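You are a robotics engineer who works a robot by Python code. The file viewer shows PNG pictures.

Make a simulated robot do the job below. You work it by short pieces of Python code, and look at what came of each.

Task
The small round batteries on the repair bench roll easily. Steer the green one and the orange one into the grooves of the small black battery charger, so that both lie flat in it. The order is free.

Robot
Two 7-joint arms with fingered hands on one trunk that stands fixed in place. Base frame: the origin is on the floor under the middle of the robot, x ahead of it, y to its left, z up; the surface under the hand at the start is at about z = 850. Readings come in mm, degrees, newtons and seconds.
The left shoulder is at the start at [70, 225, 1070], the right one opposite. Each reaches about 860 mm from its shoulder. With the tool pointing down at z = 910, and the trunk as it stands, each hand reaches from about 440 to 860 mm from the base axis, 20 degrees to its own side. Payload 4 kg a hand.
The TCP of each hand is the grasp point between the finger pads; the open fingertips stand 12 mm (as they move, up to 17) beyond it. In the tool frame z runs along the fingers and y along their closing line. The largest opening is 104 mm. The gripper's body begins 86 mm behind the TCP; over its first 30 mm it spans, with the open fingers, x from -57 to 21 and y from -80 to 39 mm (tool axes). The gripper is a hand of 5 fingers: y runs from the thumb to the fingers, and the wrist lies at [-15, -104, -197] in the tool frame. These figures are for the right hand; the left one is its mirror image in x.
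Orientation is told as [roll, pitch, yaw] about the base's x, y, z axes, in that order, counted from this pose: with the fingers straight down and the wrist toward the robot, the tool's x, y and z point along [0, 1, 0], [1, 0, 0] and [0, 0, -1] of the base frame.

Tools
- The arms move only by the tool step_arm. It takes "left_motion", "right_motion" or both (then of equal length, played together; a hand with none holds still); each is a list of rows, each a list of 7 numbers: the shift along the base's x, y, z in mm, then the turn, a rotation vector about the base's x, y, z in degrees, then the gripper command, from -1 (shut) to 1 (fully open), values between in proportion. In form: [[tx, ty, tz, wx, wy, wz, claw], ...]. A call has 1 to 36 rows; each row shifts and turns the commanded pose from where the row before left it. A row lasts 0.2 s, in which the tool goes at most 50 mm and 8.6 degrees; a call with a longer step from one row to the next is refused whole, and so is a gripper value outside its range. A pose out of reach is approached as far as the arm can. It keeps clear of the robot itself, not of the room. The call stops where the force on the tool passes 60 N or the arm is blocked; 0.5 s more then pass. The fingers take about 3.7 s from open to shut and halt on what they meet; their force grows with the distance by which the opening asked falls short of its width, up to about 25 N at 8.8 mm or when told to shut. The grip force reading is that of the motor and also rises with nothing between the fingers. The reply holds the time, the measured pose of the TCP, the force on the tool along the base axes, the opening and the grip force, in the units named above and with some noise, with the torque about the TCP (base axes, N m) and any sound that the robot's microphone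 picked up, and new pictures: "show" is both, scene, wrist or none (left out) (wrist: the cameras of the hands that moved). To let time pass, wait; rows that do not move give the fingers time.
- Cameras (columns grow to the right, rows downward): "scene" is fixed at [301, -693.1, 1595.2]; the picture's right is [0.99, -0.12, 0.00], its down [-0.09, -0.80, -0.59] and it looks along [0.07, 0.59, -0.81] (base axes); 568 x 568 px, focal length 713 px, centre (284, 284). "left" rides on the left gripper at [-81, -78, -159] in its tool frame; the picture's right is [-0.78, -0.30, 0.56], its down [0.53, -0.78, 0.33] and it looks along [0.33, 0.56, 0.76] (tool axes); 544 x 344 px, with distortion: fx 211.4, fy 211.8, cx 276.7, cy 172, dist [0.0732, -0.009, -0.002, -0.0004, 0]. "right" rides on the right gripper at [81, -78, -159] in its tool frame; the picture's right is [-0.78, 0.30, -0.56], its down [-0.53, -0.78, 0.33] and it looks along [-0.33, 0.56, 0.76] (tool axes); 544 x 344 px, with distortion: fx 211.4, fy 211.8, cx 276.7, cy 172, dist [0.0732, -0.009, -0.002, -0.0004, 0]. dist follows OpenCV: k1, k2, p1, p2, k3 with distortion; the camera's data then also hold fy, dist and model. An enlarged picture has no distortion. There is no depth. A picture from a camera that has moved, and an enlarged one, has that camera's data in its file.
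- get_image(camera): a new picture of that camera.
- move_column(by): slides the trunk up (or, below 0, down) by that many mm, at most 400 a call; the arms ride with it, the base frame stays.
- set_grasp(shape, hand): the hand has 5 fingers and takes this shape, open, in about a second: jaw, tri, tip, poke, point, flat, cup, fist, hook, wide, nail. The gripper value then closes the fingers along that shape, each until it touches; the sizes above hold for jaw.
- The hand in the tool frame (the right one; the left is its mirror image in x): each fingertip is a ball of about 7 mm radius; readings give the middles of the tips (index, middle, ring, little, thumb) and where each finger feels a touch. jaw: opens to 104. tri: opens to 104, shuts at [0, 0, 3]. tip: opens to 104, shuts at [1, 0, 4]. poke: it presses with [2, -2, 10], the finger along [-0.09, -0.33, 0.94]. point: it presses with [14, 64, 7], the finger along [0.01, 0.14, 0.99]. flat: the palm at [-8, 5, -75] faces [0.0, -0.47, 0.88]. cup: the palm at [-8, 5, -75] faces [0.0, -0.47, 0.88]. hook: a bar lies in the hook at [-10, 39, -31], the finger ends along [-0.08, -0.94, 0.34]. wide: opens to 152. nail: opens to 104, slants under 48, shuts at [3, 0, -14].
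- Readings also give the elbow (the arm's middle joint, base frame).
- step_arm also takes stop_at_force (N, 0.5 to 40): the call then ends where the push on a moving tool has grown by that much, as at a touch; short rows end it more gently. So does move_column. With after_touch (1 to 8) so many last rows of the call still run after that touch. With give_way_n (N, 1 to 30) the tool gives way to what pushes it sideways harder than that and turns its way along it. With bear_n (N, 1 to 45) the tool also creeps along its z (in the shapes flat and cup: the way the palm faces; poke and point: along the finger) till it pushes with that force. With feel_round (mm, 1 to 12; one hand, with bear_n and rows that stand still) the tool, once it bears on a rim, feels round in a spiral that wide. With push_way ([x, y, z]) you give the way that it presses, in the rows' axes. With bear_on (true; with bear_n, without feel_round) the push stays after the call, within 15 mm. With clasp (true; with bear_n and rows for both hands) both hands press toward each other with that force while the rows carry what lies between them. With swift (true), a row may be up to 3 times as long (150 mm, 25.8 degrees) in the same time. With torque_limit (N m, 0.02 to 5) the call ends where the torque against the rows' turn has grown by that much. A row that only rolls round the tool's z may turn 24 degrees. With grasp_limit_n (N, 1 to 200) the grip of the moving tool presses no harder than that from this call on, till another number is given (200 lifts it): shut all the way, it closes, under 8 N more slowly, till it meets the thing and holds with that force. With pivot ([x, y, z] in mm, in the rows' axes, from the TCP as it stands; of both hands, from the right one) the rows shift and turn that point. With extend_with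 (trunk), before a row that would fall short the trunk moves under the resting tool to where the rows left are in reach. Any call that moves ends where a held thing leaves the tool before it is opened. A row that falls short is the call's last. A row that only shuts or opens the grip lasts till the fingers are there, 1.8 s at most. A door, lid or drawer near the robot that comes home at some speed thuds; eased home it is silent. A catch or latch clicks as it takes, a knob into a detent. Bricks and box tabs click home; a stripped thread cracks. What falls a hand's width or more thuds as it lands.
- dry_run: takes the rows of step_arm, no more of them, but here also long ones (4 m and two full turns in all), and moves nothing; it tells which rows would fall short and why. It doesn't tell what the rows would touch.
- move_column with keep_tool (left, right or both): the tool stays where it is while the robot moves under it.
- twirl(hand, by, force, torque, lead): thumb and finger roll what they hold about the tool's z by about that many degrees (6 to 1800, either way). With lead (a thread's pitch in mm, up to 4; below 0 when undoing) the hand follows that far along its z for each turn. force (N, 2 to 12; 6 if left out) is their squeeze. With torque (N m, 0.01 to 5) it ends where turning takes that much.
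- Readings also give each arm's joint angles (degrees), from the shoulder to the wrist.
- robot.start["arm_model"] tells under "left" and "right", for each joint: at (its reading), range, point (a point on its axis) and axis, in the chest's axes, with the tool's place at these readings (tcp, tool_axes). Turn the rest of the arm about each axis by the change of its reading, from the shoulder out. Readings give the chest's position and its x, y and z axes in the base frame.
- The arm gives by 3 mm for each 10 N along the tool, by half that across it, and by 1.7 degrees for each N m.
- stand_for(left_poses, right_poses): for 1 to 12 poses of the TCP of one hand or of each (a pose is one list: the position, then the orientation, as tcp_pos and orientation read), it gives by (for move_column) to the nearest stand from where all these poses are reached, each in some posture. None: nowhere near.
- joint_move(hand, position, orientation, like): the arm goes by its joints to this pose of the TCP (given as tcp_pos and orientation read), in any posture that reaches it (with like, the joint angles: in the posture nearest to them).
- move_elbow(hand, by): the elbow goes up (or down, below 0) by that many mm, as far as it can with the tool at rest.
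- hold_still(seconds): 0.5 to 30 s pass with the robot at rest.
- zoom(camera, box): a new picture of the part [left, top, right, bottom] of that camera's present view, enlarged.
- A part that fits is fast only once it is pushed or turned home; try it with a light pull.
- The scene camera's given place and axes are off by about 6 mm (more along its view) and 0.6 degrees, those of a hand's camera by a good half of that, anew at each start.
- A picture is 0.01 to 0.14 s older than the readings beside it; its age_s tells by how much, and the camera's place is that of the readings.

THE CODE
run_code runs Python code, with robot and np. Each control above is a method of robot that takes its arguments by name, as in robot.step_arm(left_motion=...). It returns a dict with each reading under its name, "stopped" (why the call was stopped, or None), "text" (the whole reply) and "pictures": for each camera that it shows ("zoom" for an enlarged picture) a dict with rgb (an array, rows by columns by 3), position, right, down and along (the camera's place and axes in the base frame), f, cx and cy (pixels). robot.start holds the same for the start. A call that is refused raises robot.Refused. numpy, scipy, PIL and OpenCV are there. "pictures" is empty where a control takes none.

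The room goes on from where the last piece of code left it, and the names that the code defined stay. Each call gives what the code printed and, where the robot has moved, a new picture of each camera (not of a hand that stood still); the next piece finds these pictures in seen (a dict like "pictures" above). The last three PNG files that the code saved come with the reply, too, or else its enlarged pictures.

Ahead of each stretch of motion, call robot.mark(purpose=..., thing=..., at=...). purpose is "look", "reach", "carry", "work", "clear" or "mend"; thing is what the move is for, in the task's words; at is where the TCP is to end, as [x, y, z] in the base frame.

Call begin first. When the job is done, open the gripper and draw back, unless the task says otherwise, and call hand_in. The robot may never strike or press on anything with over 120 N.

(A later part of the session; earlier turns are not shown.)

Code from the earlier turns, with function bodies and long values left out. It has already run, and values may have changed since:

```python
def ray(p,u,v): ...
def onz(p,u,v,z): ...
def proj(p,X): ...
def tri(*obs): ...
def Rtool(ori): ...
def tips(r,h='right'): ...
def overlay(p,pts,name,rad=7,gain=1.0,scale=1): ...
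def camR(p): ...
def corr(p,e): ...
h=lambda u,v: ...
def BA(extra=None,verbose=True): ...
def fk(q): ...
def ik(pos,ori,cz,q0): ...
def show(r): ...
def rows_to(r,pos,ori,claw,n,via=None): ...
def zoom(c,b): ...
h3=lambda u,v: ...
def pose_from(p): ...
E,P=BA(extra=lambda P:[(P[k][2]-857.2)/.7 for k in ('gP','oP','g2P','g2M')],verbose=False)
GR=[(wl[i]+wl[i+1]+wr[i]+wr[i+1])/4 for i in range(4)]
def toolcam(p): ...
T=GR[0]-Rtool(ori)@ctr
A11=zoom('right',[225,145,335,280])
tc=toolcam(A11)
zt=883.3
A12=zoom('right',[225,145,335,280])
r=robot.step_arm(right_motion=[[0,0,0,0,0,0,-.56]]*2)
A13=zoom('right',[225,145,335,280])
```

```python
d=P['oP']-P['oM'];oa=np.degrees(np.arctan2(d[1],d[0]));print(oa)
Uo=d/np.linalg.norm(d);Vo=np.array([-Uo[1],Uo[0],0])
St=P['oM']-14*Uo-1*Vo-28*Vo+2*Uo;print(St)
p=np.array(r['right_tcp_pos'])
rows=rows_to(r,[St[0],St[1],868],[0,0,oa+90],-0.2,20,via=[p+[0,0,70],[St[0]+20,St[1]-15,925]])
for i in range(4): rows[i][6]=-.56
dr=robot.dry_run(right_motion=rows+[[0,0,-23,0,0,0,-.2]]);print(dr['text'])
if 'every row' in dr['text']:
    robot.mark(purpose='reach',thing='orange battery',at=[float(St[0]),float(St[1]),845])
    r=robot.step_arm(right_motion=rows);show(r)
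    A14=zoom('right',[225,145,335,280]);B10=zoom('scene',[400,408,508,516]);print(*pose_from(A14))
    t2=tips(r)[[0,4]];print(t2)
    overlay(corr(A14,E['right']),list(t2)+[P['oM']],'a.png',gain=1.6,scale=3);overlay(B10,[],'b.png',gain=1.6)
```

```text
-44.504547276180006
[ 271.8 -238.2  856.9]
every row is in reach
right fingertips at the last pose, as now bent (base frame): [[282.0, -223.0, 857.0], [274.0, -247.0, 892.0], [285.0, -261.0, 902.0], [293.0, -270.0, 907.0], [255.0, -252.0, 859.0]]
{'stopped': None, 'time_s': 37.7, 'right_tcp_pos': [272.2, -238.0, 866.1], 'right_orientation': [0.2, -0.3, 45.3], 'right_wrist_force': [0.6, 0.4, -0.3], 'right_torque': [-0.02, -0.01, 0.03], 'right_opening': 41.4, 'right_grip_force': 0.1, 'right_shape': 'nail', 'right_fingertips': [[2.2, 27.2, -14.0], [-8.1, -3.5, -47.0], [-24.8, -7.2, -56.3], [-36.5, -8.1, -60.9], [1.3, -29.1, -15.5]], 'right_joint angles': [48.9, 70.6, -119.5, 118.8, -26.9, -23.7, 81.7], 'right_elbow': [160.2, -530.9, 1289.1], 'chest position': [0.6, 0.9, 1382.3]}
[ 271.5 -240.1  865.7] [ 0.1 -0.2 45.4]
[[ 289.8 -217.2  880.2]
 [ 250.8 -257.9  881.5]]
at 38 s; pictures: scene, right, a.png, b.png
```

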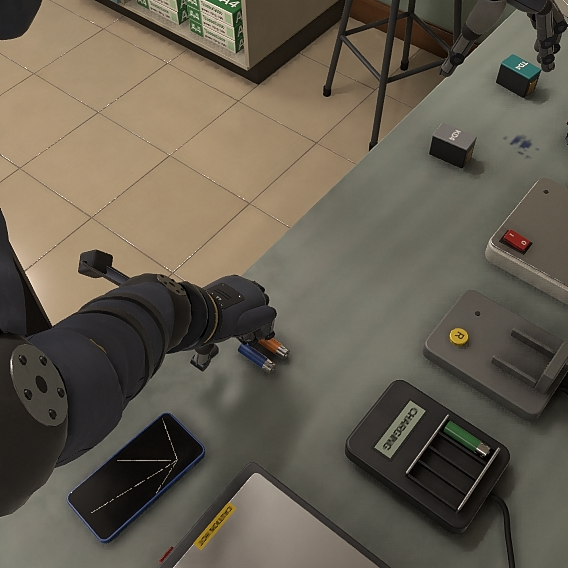

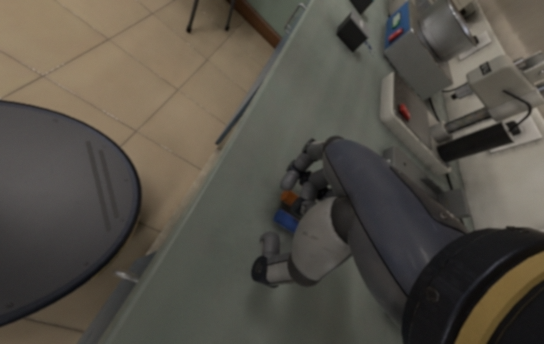

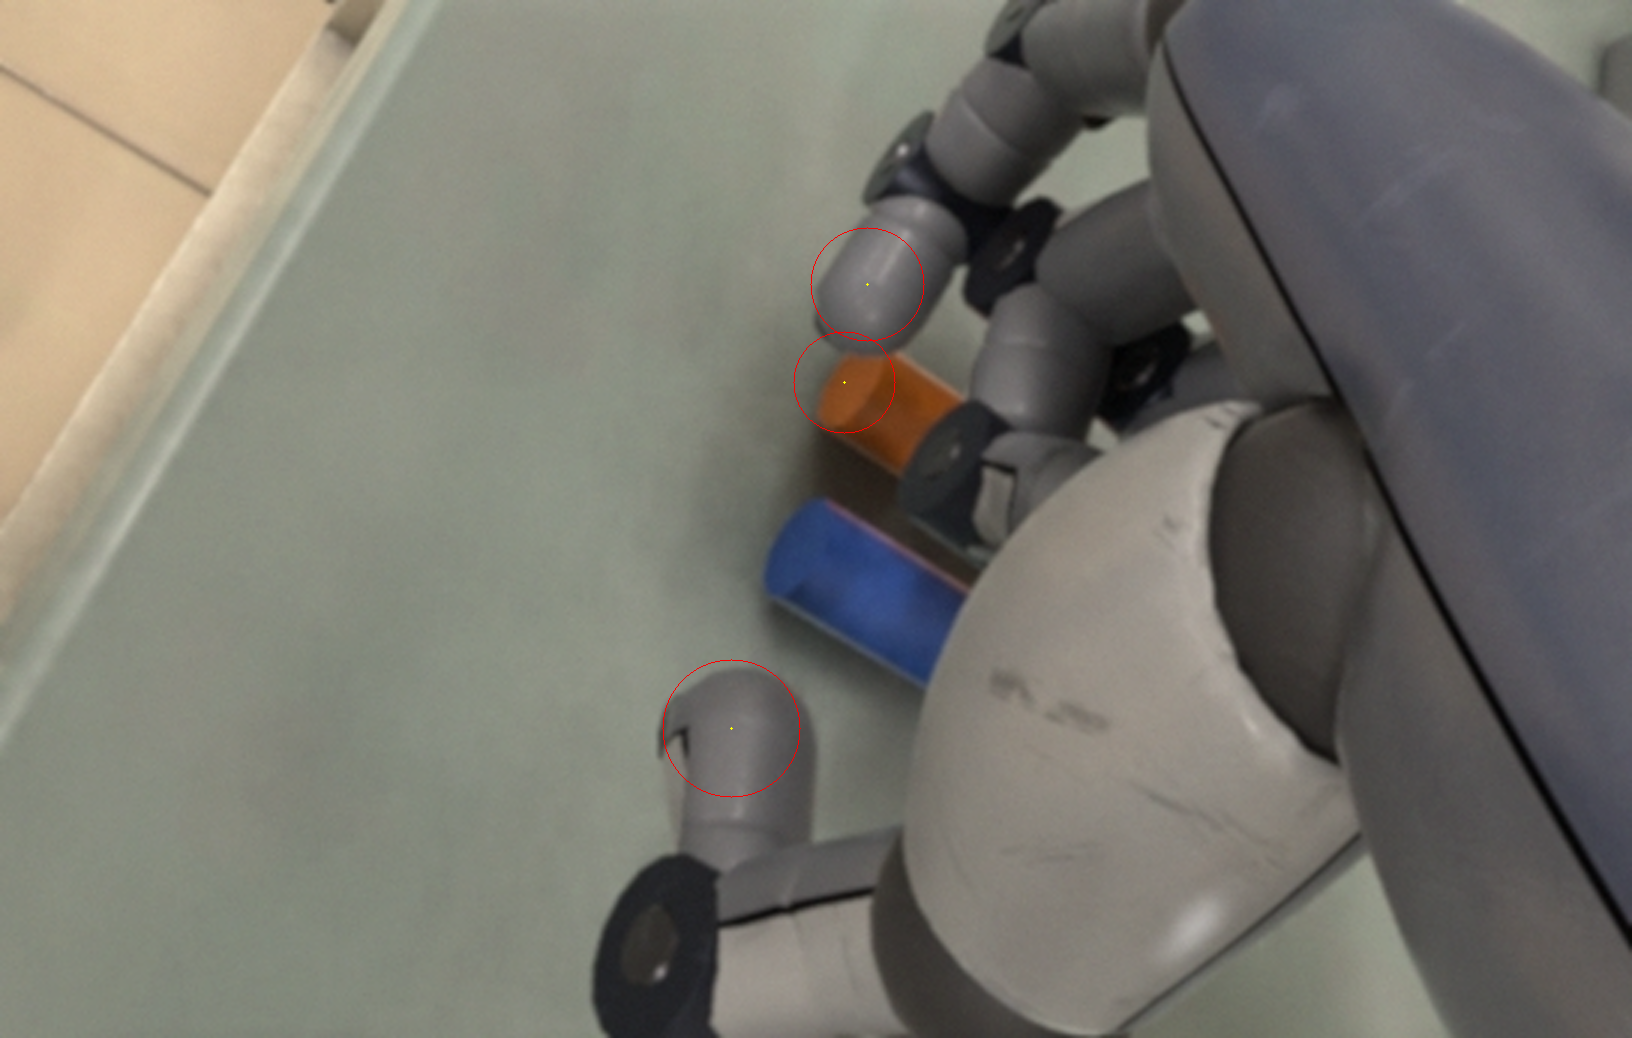

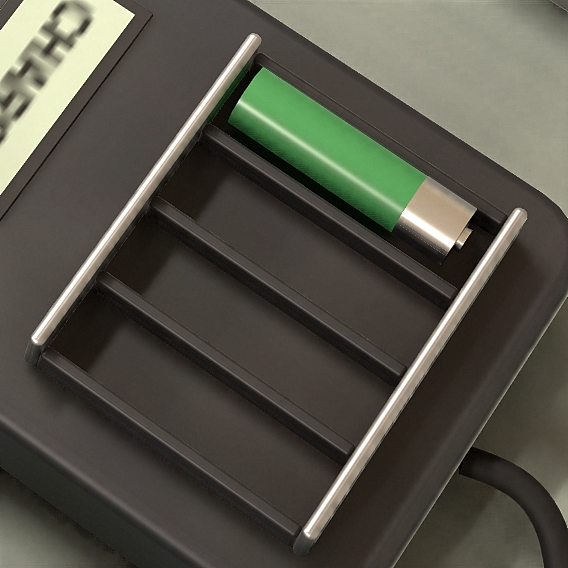

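```python
tc=toolcam(A14)
oe=onz(tc,*h3(852,392),866.6-857.2);ix=onz(tc,*h3(866,296),-14);print(oe,ix,onz(tc,*h3(800,550),866.6-857.2))
dv=float(np.clip(oe[1]-0.7-ix[1],-3,3));gap=ix[0]-oe[0]-7.3;print(dv,gap)
End=np.array(r['right_tcp_pos'])+(gap+45)*Uo+(dv+7)*Vo
robot.mark(purpose='work',thing='orange battery',at=[float(End[0]),float(End[1]),845])
def uv(u,v,z,c): return [*map(float,u*Uo+v*Vo+[0,0,z]),0,0,0,c]
rows=[uv(0,dv/2,-5,-.2),uv(0,dv/2,-9,-.2),uv(gap*.15,0,-5.5,-.2),uv(gap*.35,0,-2,-.2),uv(gap*.5,0,0,-.2)]+[uv(4,.5,0,-.2)]*4
r=robot.step_arm(right_motion=rows);show(r)
A15=zoom('right',[225,145,335,280]);B11=zoom('scene',[215,295,325,405]);print(*pose_from(A15))
overlay(A15,[],'a.png',gain=1.6,scale=3);overlay(corr(B11,E['scene']),[P['oP'],P['bP']],'b.png',rad=1,gain=1.6,scale=2)
```

```text
[-12.8  30.3   9.4] [  2.5  27.9 -14. ] [-12.8   6.2   9.4]
1.7008615639595526 7.936959543642712
{'stopped': None, 'time_s': 39.8, 'right_tcp_pos': [291.7, -252.2, 844.7], 'right_orientation': [0.2, -0.2, 45.3], 'right_wrist_force': [0.0, 0.0, 0.5], 'right_torque': [-0.02, -0.05, -0.02], 'right_opening': 41.4, 'right_grip_force': 0.0, 'right_shape': 'nail', 'right_fingertips': [[2.0, 26.9, -12.7], [-8.1, -3.5, -47.0], [-24.8, -7.2, -56.3], [-36.5, -8.1, -60.9], [1.3, -29.1, -15.5]], 'right_joint angles': [46.8, 68.8, -116.0, 112.1, -29.1, -18.8, 84.8], 'right_elbow': [162.4, -524.5, 1283.4], 'chest position': [0.6, 0.9, 1382.3]}
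[ 289.4 -253.9  844.5] [ 0.2 -0.1 45.4]
at 40 s; pictures: scene, right, a.png, b.png
```

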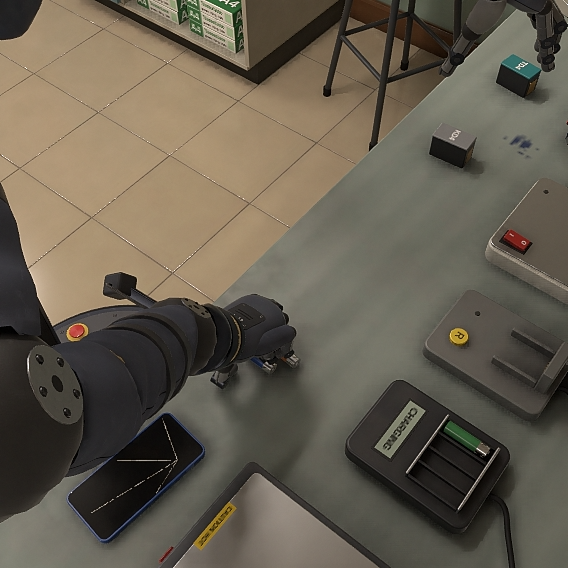

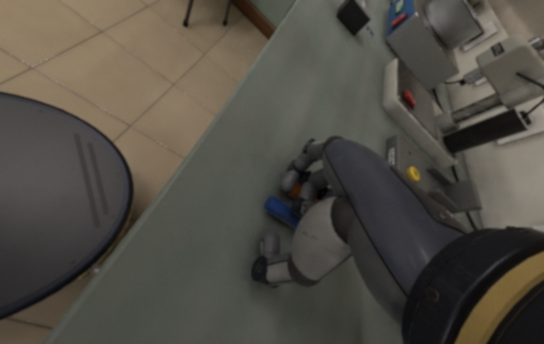

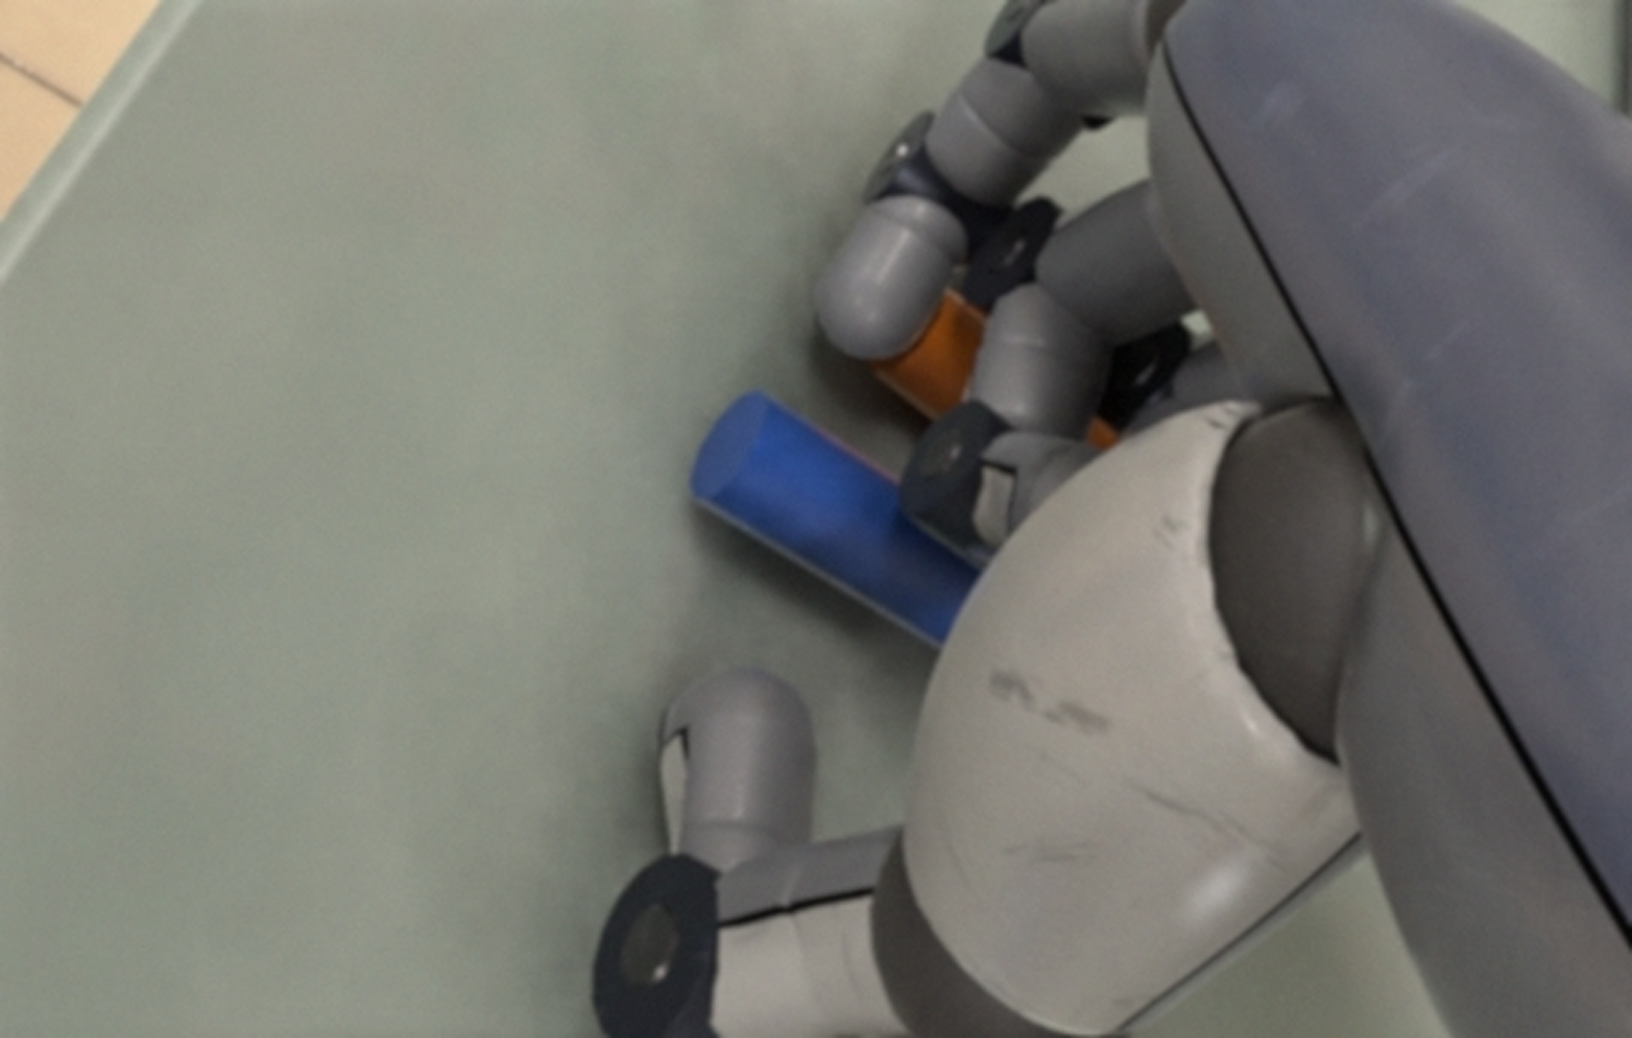

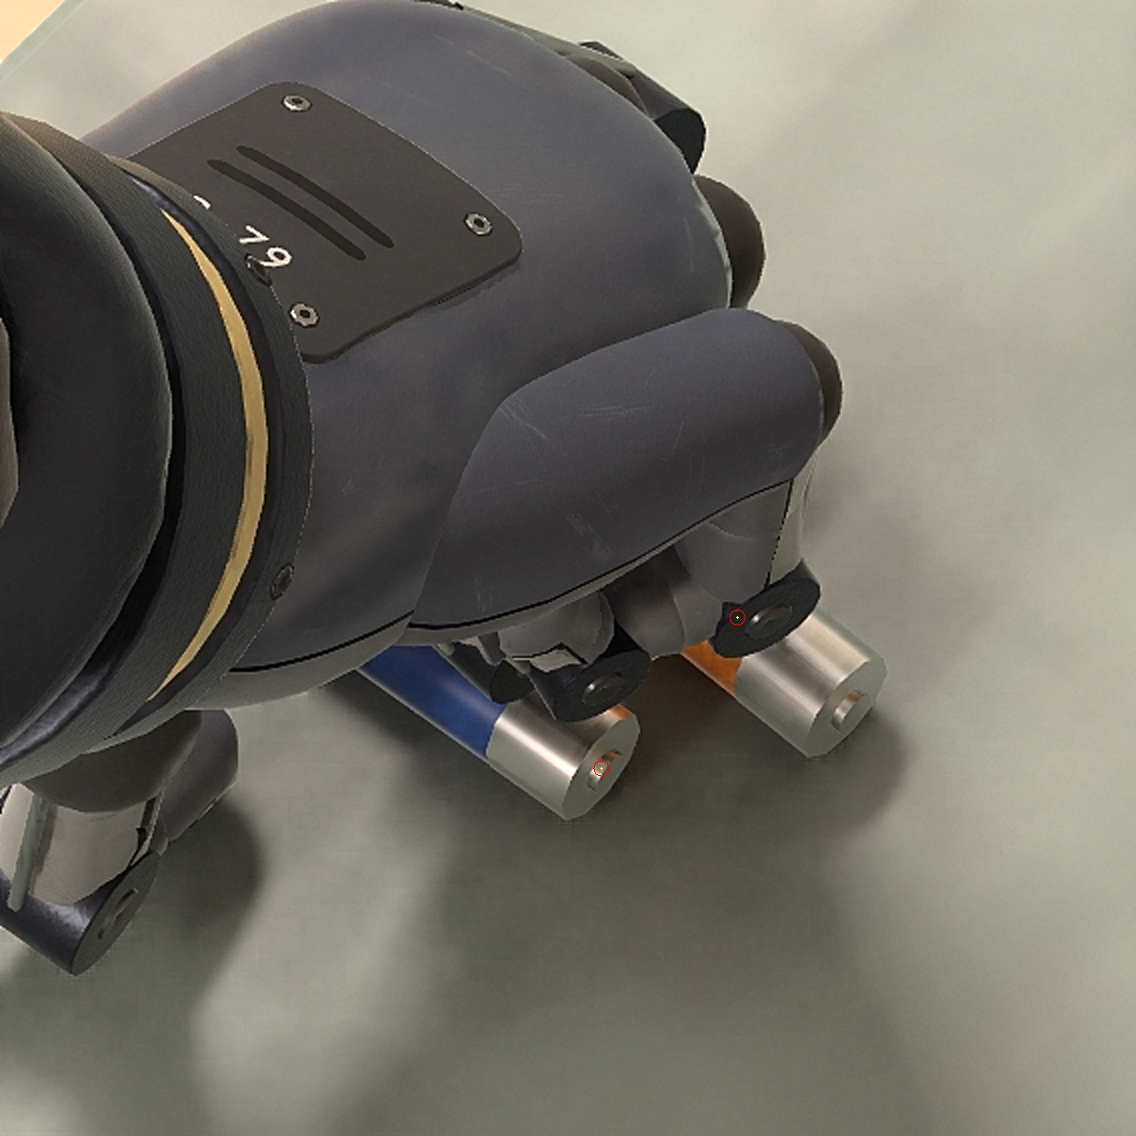

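```python
n=onz(corr(B11,E['scene']),*h(845,706),857);print(n,(n-P['oP'])@Uo,(n-P['oP'])@Vo)
p=np.array(r['right_tcp_pos']);End=p+30*Uo-3*Vo
robot.mark(purpose='work',thing='orange battery',at=[float(End[0]),float(End[1]),845])
r=robot.step_arm(right_motion=[uv(u,-.1*u,0,-.2) for u in (3,5,5,5,5,4,3)]);show(r)
A16=zoom('right',[225,145,335,280]);B12=zoom('scene',[235,305,345,415]);print(*pose_from(A16))
overlay(A16,[],'a.png',gain=1.6,scale=3);overlay(corr(B12,E['scene']),[P['bP']],'b.png',rad=1,gain=1.6,scale=2)
```

```text
[ 346.7 -273.5  857. ] 17.02657171541638 -1.7127393715563373
{'stopped': None, 'time_s': 41.7, 'right_tcp_pos': [310.1, -276.5, 846.2], 'right_orientation': [0.1, -0.2, 45.3], 'right_wrist_force': [-0.1, 0.4, -0.7], 'right_torque': [0.0, -0.02, -0.03], 'right_opening': 41.4, 'right_grip_force': 0.1, 'right_shape': 'nail', 'right_fingertips': [[2.0, 26.9, -12.7], [-8.1, -3.5, -47.0], [-24.8, -7.2, -56.3], [-36.5, -8.1, -60.9], [1.3, -29.1, -15.5]], 'right_joint angles': [47.8, 70.2, -114.4, 108.7, -28.7, -13.4, 85.1], 'right_elbow': [160.5, -528.8, 1288.2], 'chest position': [0.6, 0.9, 1382.3]}
[ 309.3 -276.6  845. ] [ 0.2 -0.1 45.3]
at 42 s; pictures: scene, right, a.png, b.png
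```

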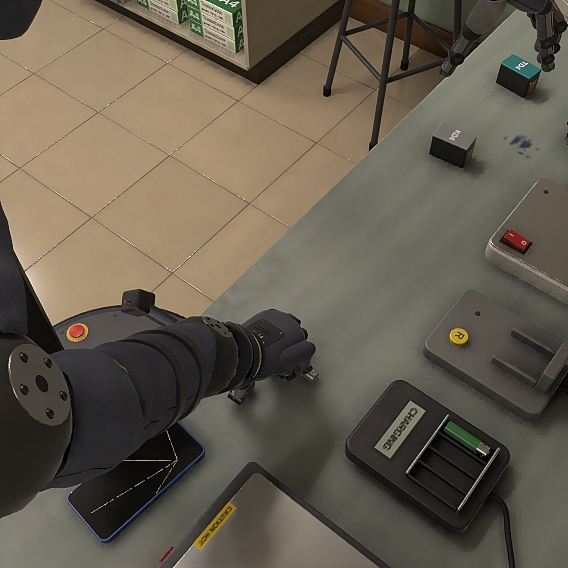

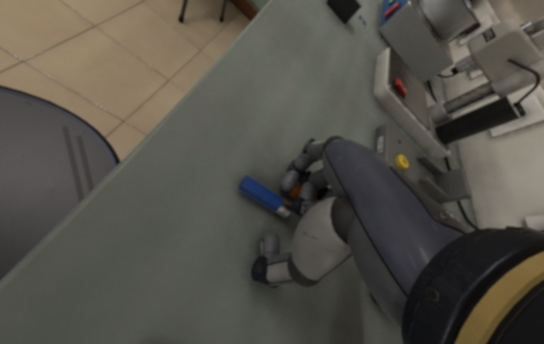

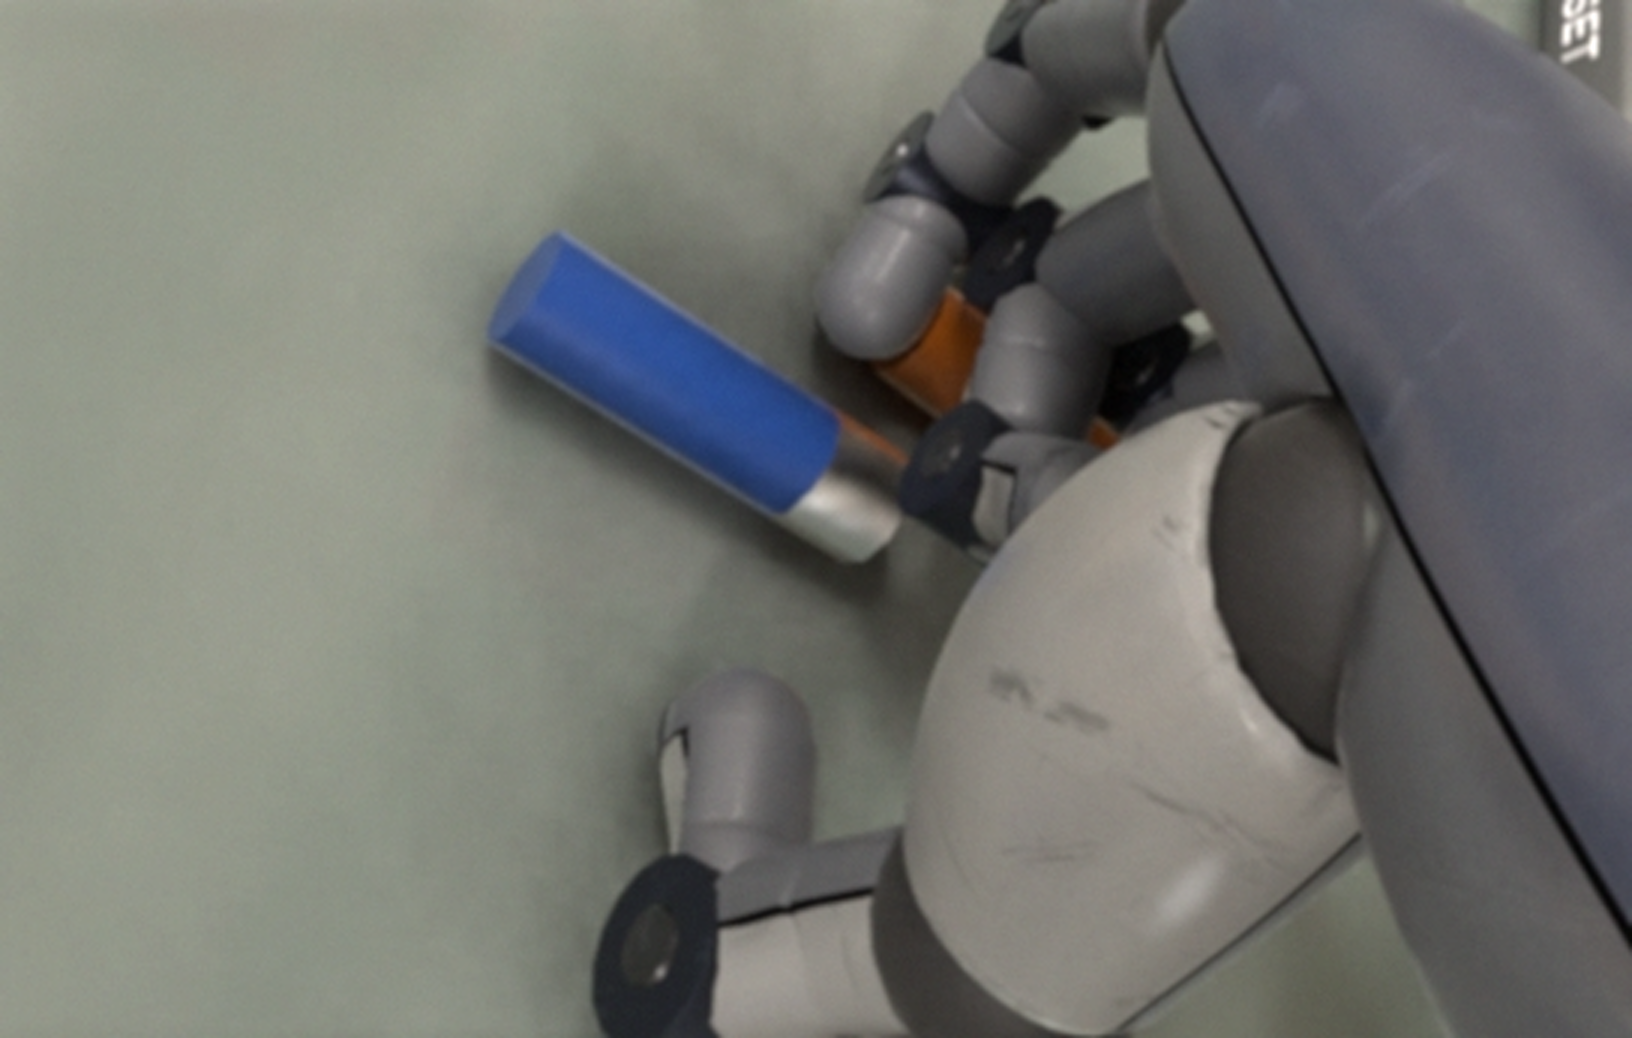

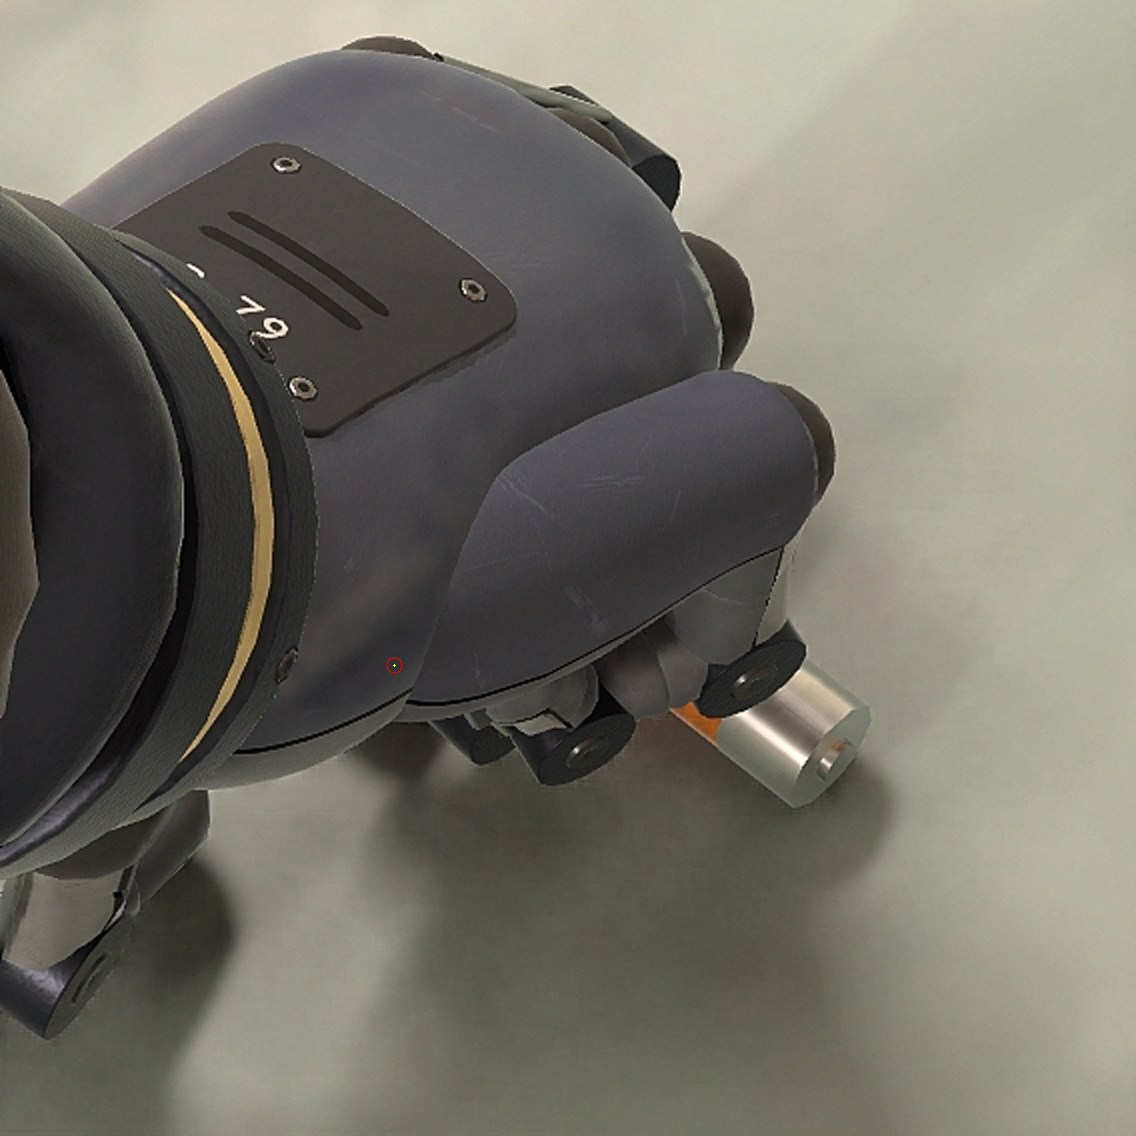

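```python
n=onz(corr(B12,E['scene']),*h(828,756),857);print(n,(n-P['oP'])@Uo,(n-P['oP'])@Vo)
m=P['oM']+47*Uo-1*Vo;d=n-m;a2=np.degrees(np.arctan2(d[1],d[0]));U2=d/np.linalg.norm(d);O=n-24.3*U2;print(a2,O)
Tg=O+3*U2
robot.mark(purpose='reach',thing='orange battery',at=[float(Tg[0]),float(Tg[1]),843])
p=np.array(r['right_tcp_pos'])
rows=rows_to(r,[Tg[0],Tg[1],866],[0,0,a2+90],-.5,10,via=[p-10*Uo+[0,0,6],p-8*Uo+[0,0,45],[Tg[0],Tg[1],882]])
for i in range(4): rows[i][6]=-.2
print(np.cumsum(np.array(rows)[:,:3],0)@np.array([Uo,Vo,[0,0,1]]).T)
r=robot.step_arm(right_motion=rows);show(r)
A17=zoom('right',[225,145,335,280]);B13=zoom('scene',[235,305,345,415]);print(*pose_from(A17))
overlay(A17,[],'a.png',gain=1.6,scale=3);overlay(corr(B13,E['scene']),[n],'b.png',rad=1,gain=1.6,scale=2)
```

```text
[ 365.6 -295.5  857. ] 45.95700901054682 -4.173695096221281
-48.281466496733984 [ 349.4 -277.4  856.9]
[[-0.9  0.   0.7]
 [-3.1  0.1  3.8]
 [-4.5  0.8 10.7]
 [-2.5  3.3 20.3]
 [ 4.4  8.4 28.6]
 [14.6 15.3 32. ]
 [24.1 21.6 30. ]
 [29.8 25.4 25.4]
 [31.5 26.6 21.3]
 [31.7 26.7 19.8]]
{'stopped': None, 'time_s': 44.2, 'right_tcp_pos': [351.8, -278.5, 866.6], 'right_orientation': [0.2, 0.0, 41.8], 'right_wrist_force': [0.5, -0.7, 0.7], 'right_torque': [0.0, 0.02, -0.04], 'right_opening': 26.4, 'right_grip_force': 0.1, 'right_shape': 'nail', 'right_fingertips': [[3.6, 22.1, -13.8], [-8.7, -4.4, -47.5], [-25.3, -6.9, -54.5], [-36.2, -7.2, -61.9], [2.4, -21.0, -15.1]], 'right_joint angles': [60.7, 68.6, -122.6, 108.7, -16.4, -14.1, 80.9], 'right_elbow': [184.5, -526.5, 1304.0], 'chest position': [0.8, 1.0, 1381.8]}
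[ 351.  -279.8  865.1] [ 0.   0.1 41.8]
at 44 s; pictures: scene, right, a.png, b.png
```

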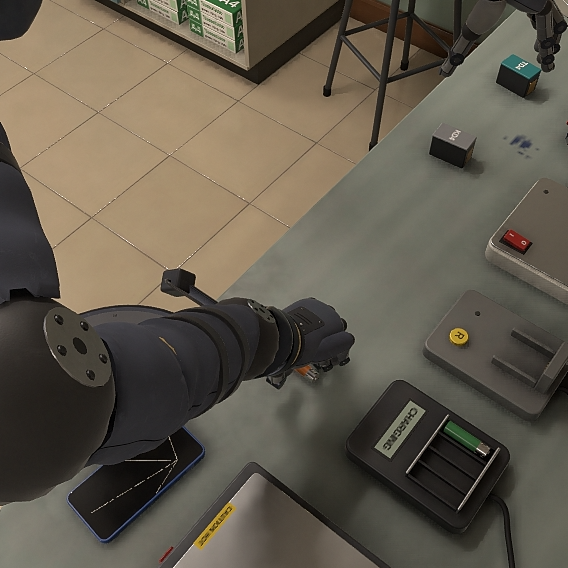

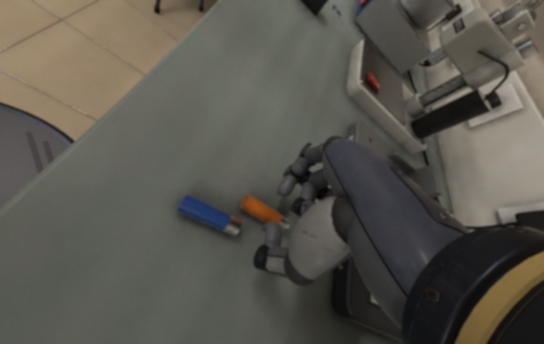

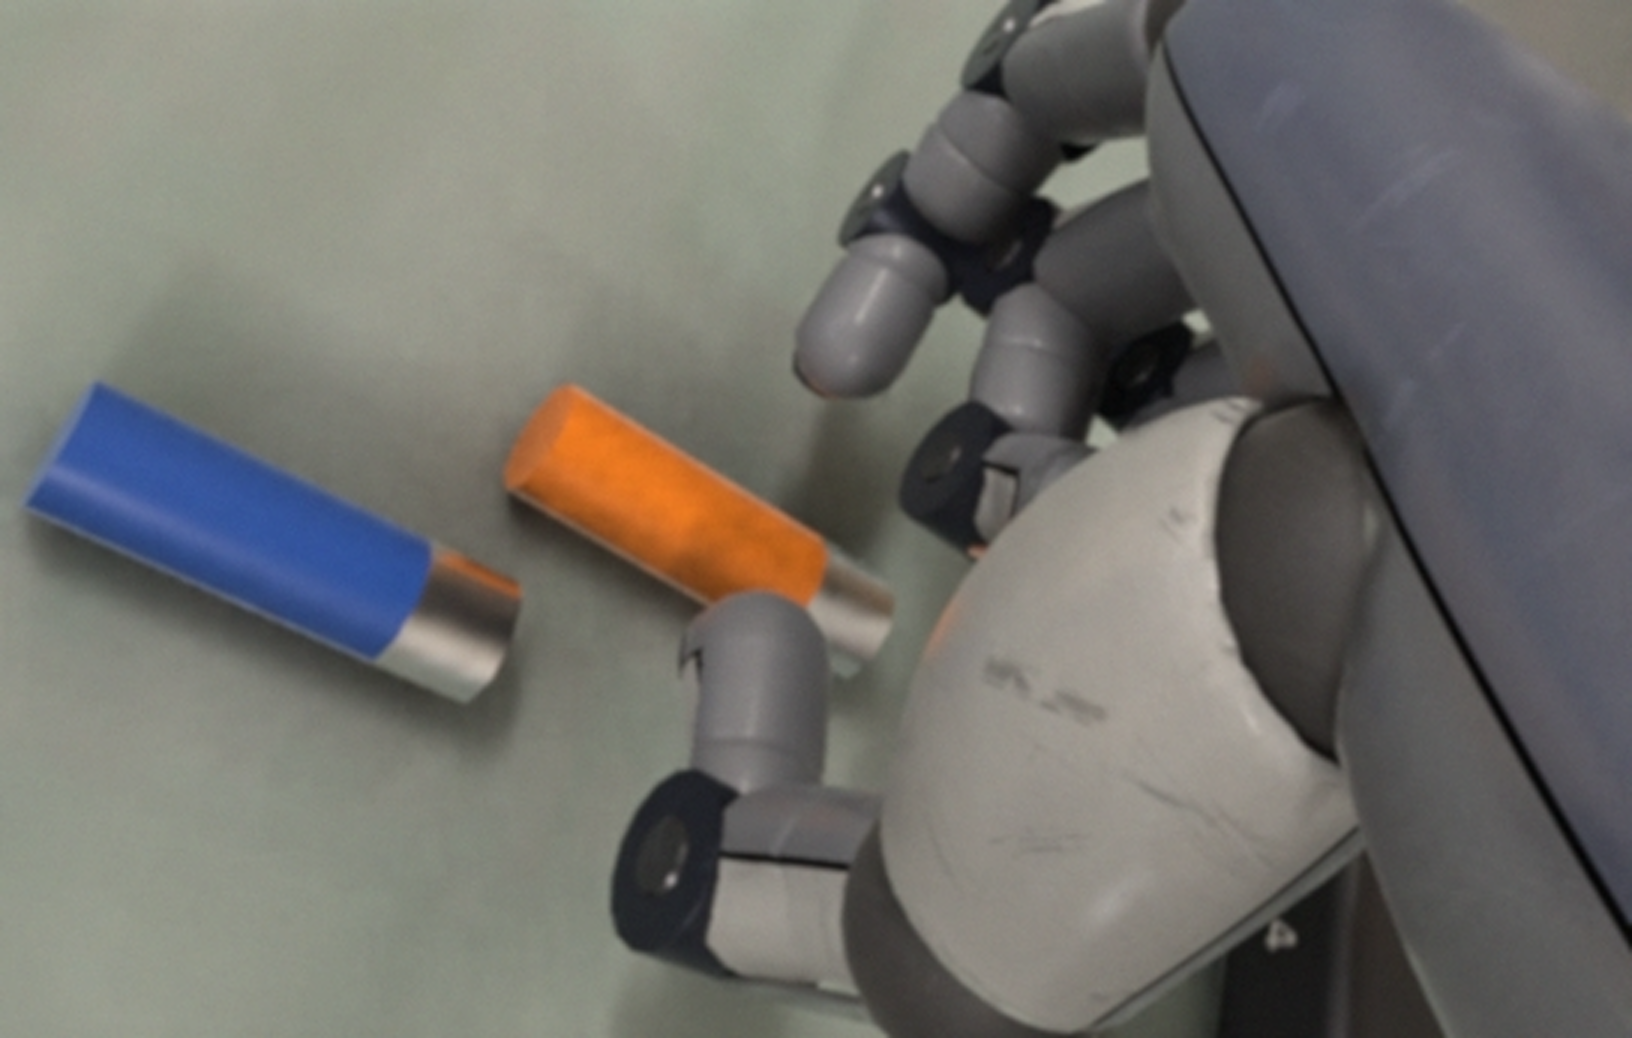

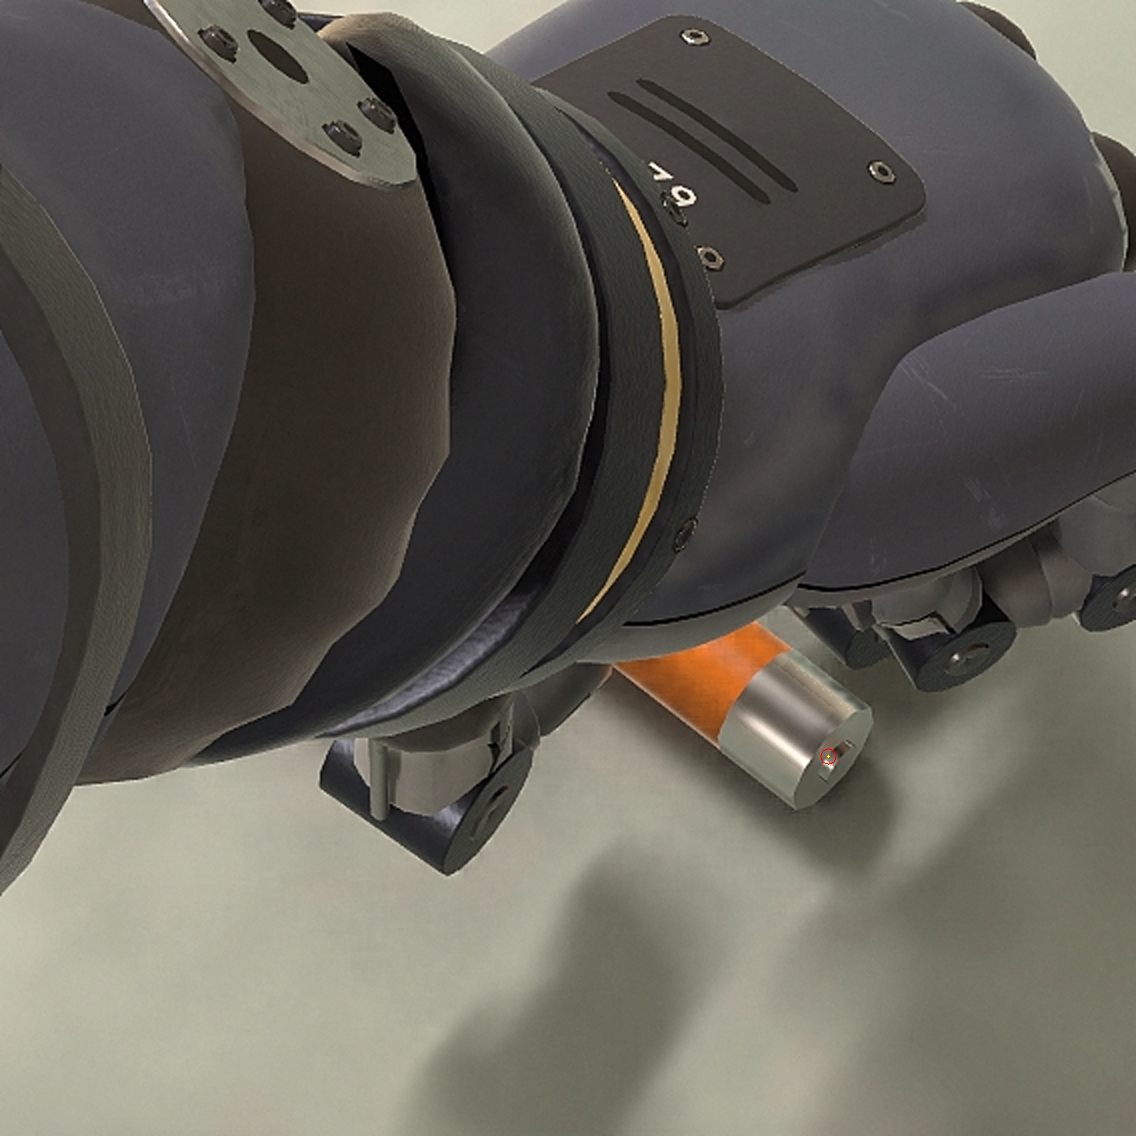

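```python
tc=toolcam(A17);zz=866.3-857.2
m=onz(tc,*h3(540,438),zz);n_=onz(tc,*h3(866,635),zz);b=onz(tc,*h3(495,642),zz);c=m+(n_-m)/np.linalg.norm(n_-m)*25;print(m,n_,c,b)
sh=Rtool(r['right_orientation'])@np.array([c[0]-2.3,c[1]+0.8,0]);print(sh)
assert np.linalg.norm(sh)<5 and b[0]>18
robot.mark(purpose='reach',thing='orange battery',at=[float(Tg[0]),float(Tg[1]),843])
r=robot.step_arm(right_motion=[[float(sh[0]*f),float(sh[1]*f),dz,0,0,0,-.5] for dz,f in ((-4,.4),(-9,.4),(-6,.2),(-2,0))]);show(r)
r=robot.step_arm(right_motion=[[0,0,0,0,0,0,-.5]]*3,bear_n=3);show(r)
if not r.get('right_touch'):
    r=robot.step_arm(right_motion=[[0,0,0,0,0,0,-.5]]*2,bear_n=3);show(r)
if r.get('right_touch') and r['right_tcp_pos'][2]<845:
    r=robot.step_arm(right_motion=[[0,0,0,0,0,0,-1]]*5,bear_n=3,grasp_limit_n=5);show(r)
A18=zoom('right',[225,145,335,280]);print(*pose_from(A18))
overlay(A18,[],'a.png',gain=1.6,scale=3)
```

```text
[25.1  0.8  9.1] [-25.6   0.8   9.1] [0.1 0.8 9.1] [ 20.2 -22.8   9.1]
[ 2.7 -0.6 -0. ]
{'stopped': None, 'time_s': 45.1, 'right_tcp_pos': [354.6, -279.7, 844.9], 'right_orientation': [0.1, 0.0, 41.8], 'right_wrist_force': [-0.1, -0.5, 0.2], 'right_torque': [0.03, 0.01, -0.02], 'right_opening': 26.4, 'right_grip_force': 0.1, 'right_shape': 'nail', 'right_fingertips': [[3.6, 22.1, -13.8], [-8.7, -4.4, -47.5], [-25.3, -6.9, -54.5], [-36.2, -7.2, -61.9], [2.4, -21.0, -15.1]], 'right_joint angles': [54.6, 66.6, -117.5, 104.5, -19.9, -12.9, 83.4], 'right_elbow': [184.4, -522.2, 1288.2], 'chest position': [0.5, 0.9, 1381.9]}
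{'stopped': None, 'time_s': 46.1, 'right_tcp_pos': [354.4, -278.6, 842.9], 'right_orientation': [0.2, -0.1, 41.8], 'right_wrist_force': [-0.4, 0.0, 3.8], 'right_mean force': [0.39, -0.28, 1.3], 'right_torque': [0.05, -0.03, -0.02], 'right_opening': 26.4, 'right_grip_force': 0.1, 'right_shape': 'nail', 'right_fingertips': [[3.1, 19.7, -14.1], [-8.7, -4.4, -47.5], [-25.3, -6.9, -54.5], [-36.2, -7.2, -61.9], [2.4, -21.0, -15.1]], 'right_touch': [[6.5, 15.8, -6.5], None, None, None, [2.2, -20.3, -6.8]], 'right_joint angles': [53.5, 66.4, -116.5, 103.9, -20.5, -12.6, 83.8], 'right_elbow': [183.7, -520.7, 1285.6], 'chest position': [0.3, 1.2, 1381.9]}
{'stopped': None, 'time_s': 48.1, 'right_tcp_pos': [353.8, -279.1, 841.5], 'right_orientation': [0.2, -0.1, 41.8], 'right_wrist_force': [0.7, 0.1, 3.6], 'right_mean force': [0.76, 0.35, 2.74], 'right_torque': [0.05, -0.02, 0.0], 'right_opening': 10.4, 'right_grip_force': 5.2, 'right_shape': 'nail', 'right_fingertips': [[3.0, 10.7, -13.8], [-9.2, -3.9, -55.5], [-24.8, -7.4, -62.4], [-35.9, -6.6, -68.2], [2.5, -14.0, -14.5]], 'right_touch': [[5.9, 10.1, -10.9], None, None, None, [3.8, -8.2, -15.4]], 'right_joint angles': [53.4, 66.5, -116.5, 104.0, -20.6, -12.7, 83.8], 'right_elbow': [183.7, -520.7, 1285.6], 'chest position': [0.4, 1.3, 1381.9]}
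[ 353.3 -280.   840.8] [-0.   0.1 41.9]
at 48 s; pictures: scene, right, a.png
```

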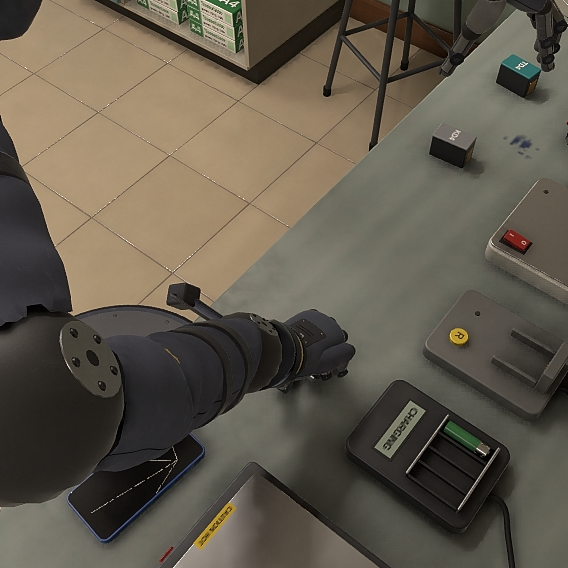

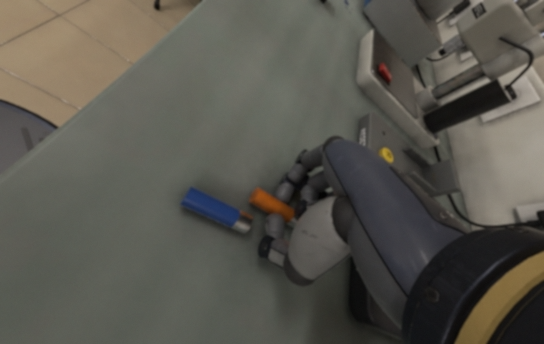

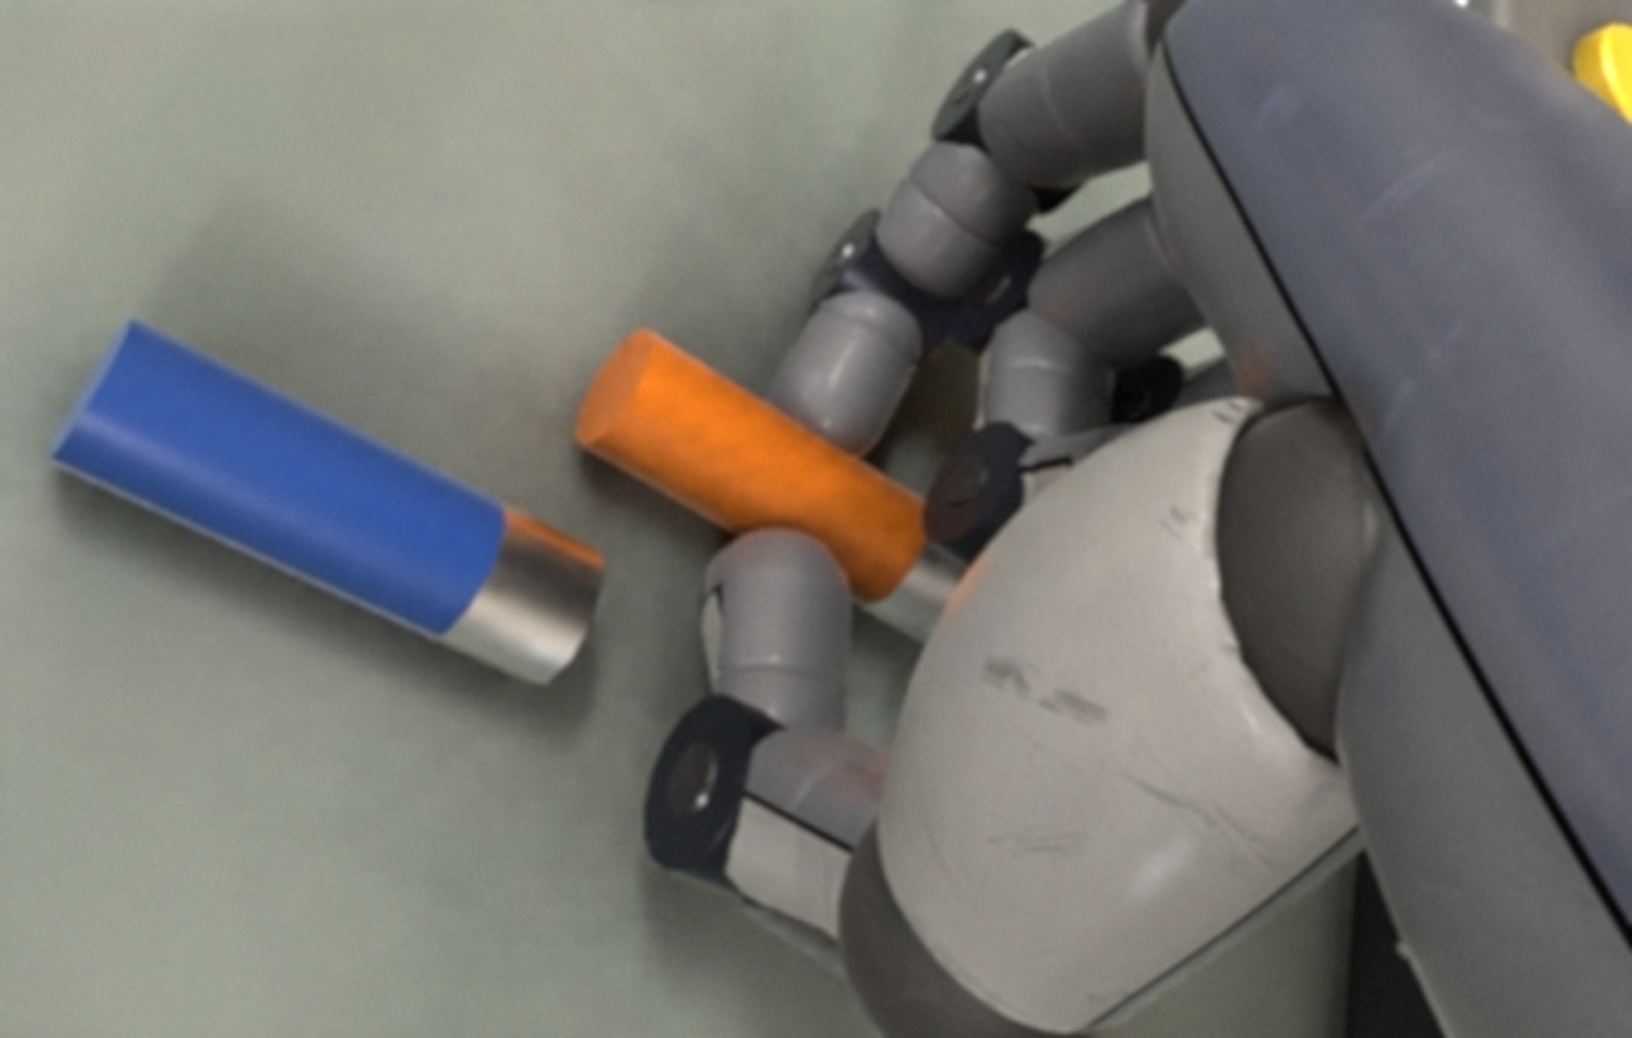

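```python
tc=toolcam(A18)
Mend=onz(tc,*h3(612,386),-14.8);band=onz(tc,*h3(893,557),-14.8);dd=Mend-band;ctr=Mend-dd/np.linalg.norm(dd)*25.2;print(Mend,band,ctr)
ori=[0,0,45.1];T=GR[3]-Rtool(ori)@ctr;print(T)
robot.mark(purpose='carry',thing='orange battery',at=[float(T[0]),float(T[1]),873])
q=dict(r);p=np.array(r['right_tcp_pos'])+[0,0,24];q['right_tcp_pos']=p
rows=rows_to(q,[T[0],T[1],884],ori,-1,17,via=[p+[10,-10,48],[T[0]-15,T[1]+15,910]])
first=list(np.array(rows[0])+np.array(rows[1]));first[6]=-1
rows=[[0,0,8,0,0,0,-1]]*3+[[float(x) for x in first]]+rows[2:]
r=robot.step_arm(right_motion=rows);show(r)
A19=zoom('right',[225,145,335,280]);print(*pose_from(A19))
overlay(A19,[],'a.png',gain=2.2,scale=3)
```

```text
[ 28.2  -1.  -14.8] [-11.1  -0.5 -14.8] [  3.   -0.7 -14.8]
[ 474.8 -444.5  863.7]
{'stopped': None, 'time_s': 52.1, 'right_tcp_pos': [474.3, -444.7, 884.0], 'right_orientation': [0.1, 0.3, 44.8], 'right_wrist_force': [-1.3, -0.1, 0.4], 'right_torque': [-0.03, -0.01, -0.04], 'right_opening': 9.9, 'right_grip_force': 4.5, 'right_shape': 'nail', 'right_fingertips': [[3.0, 10.7, -13.8], [-9.0, -3.5, -56.4], [-24.9, -6.3, -63.9], [-36.6, -6.0, -69.7], [2.5, -14.0, -14.5]], 'right_touch': [[2.8, 5.5, -13.8], None, None, None, [1.9, -8.3, -13.5]], 'right_joint angles': [71.2, 65.1, -124.1, 70.7, -10.5, 25.8, 78.4], 'right_elbow': [211.9, -516.1, 1317.6], 'chest position': [0.7, -1.1, 1379.8]}
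[ 474.3 -445.2  883.8] [-0.   0.3 44.8]
at 52 s; pictures: scene, right, a.png
```

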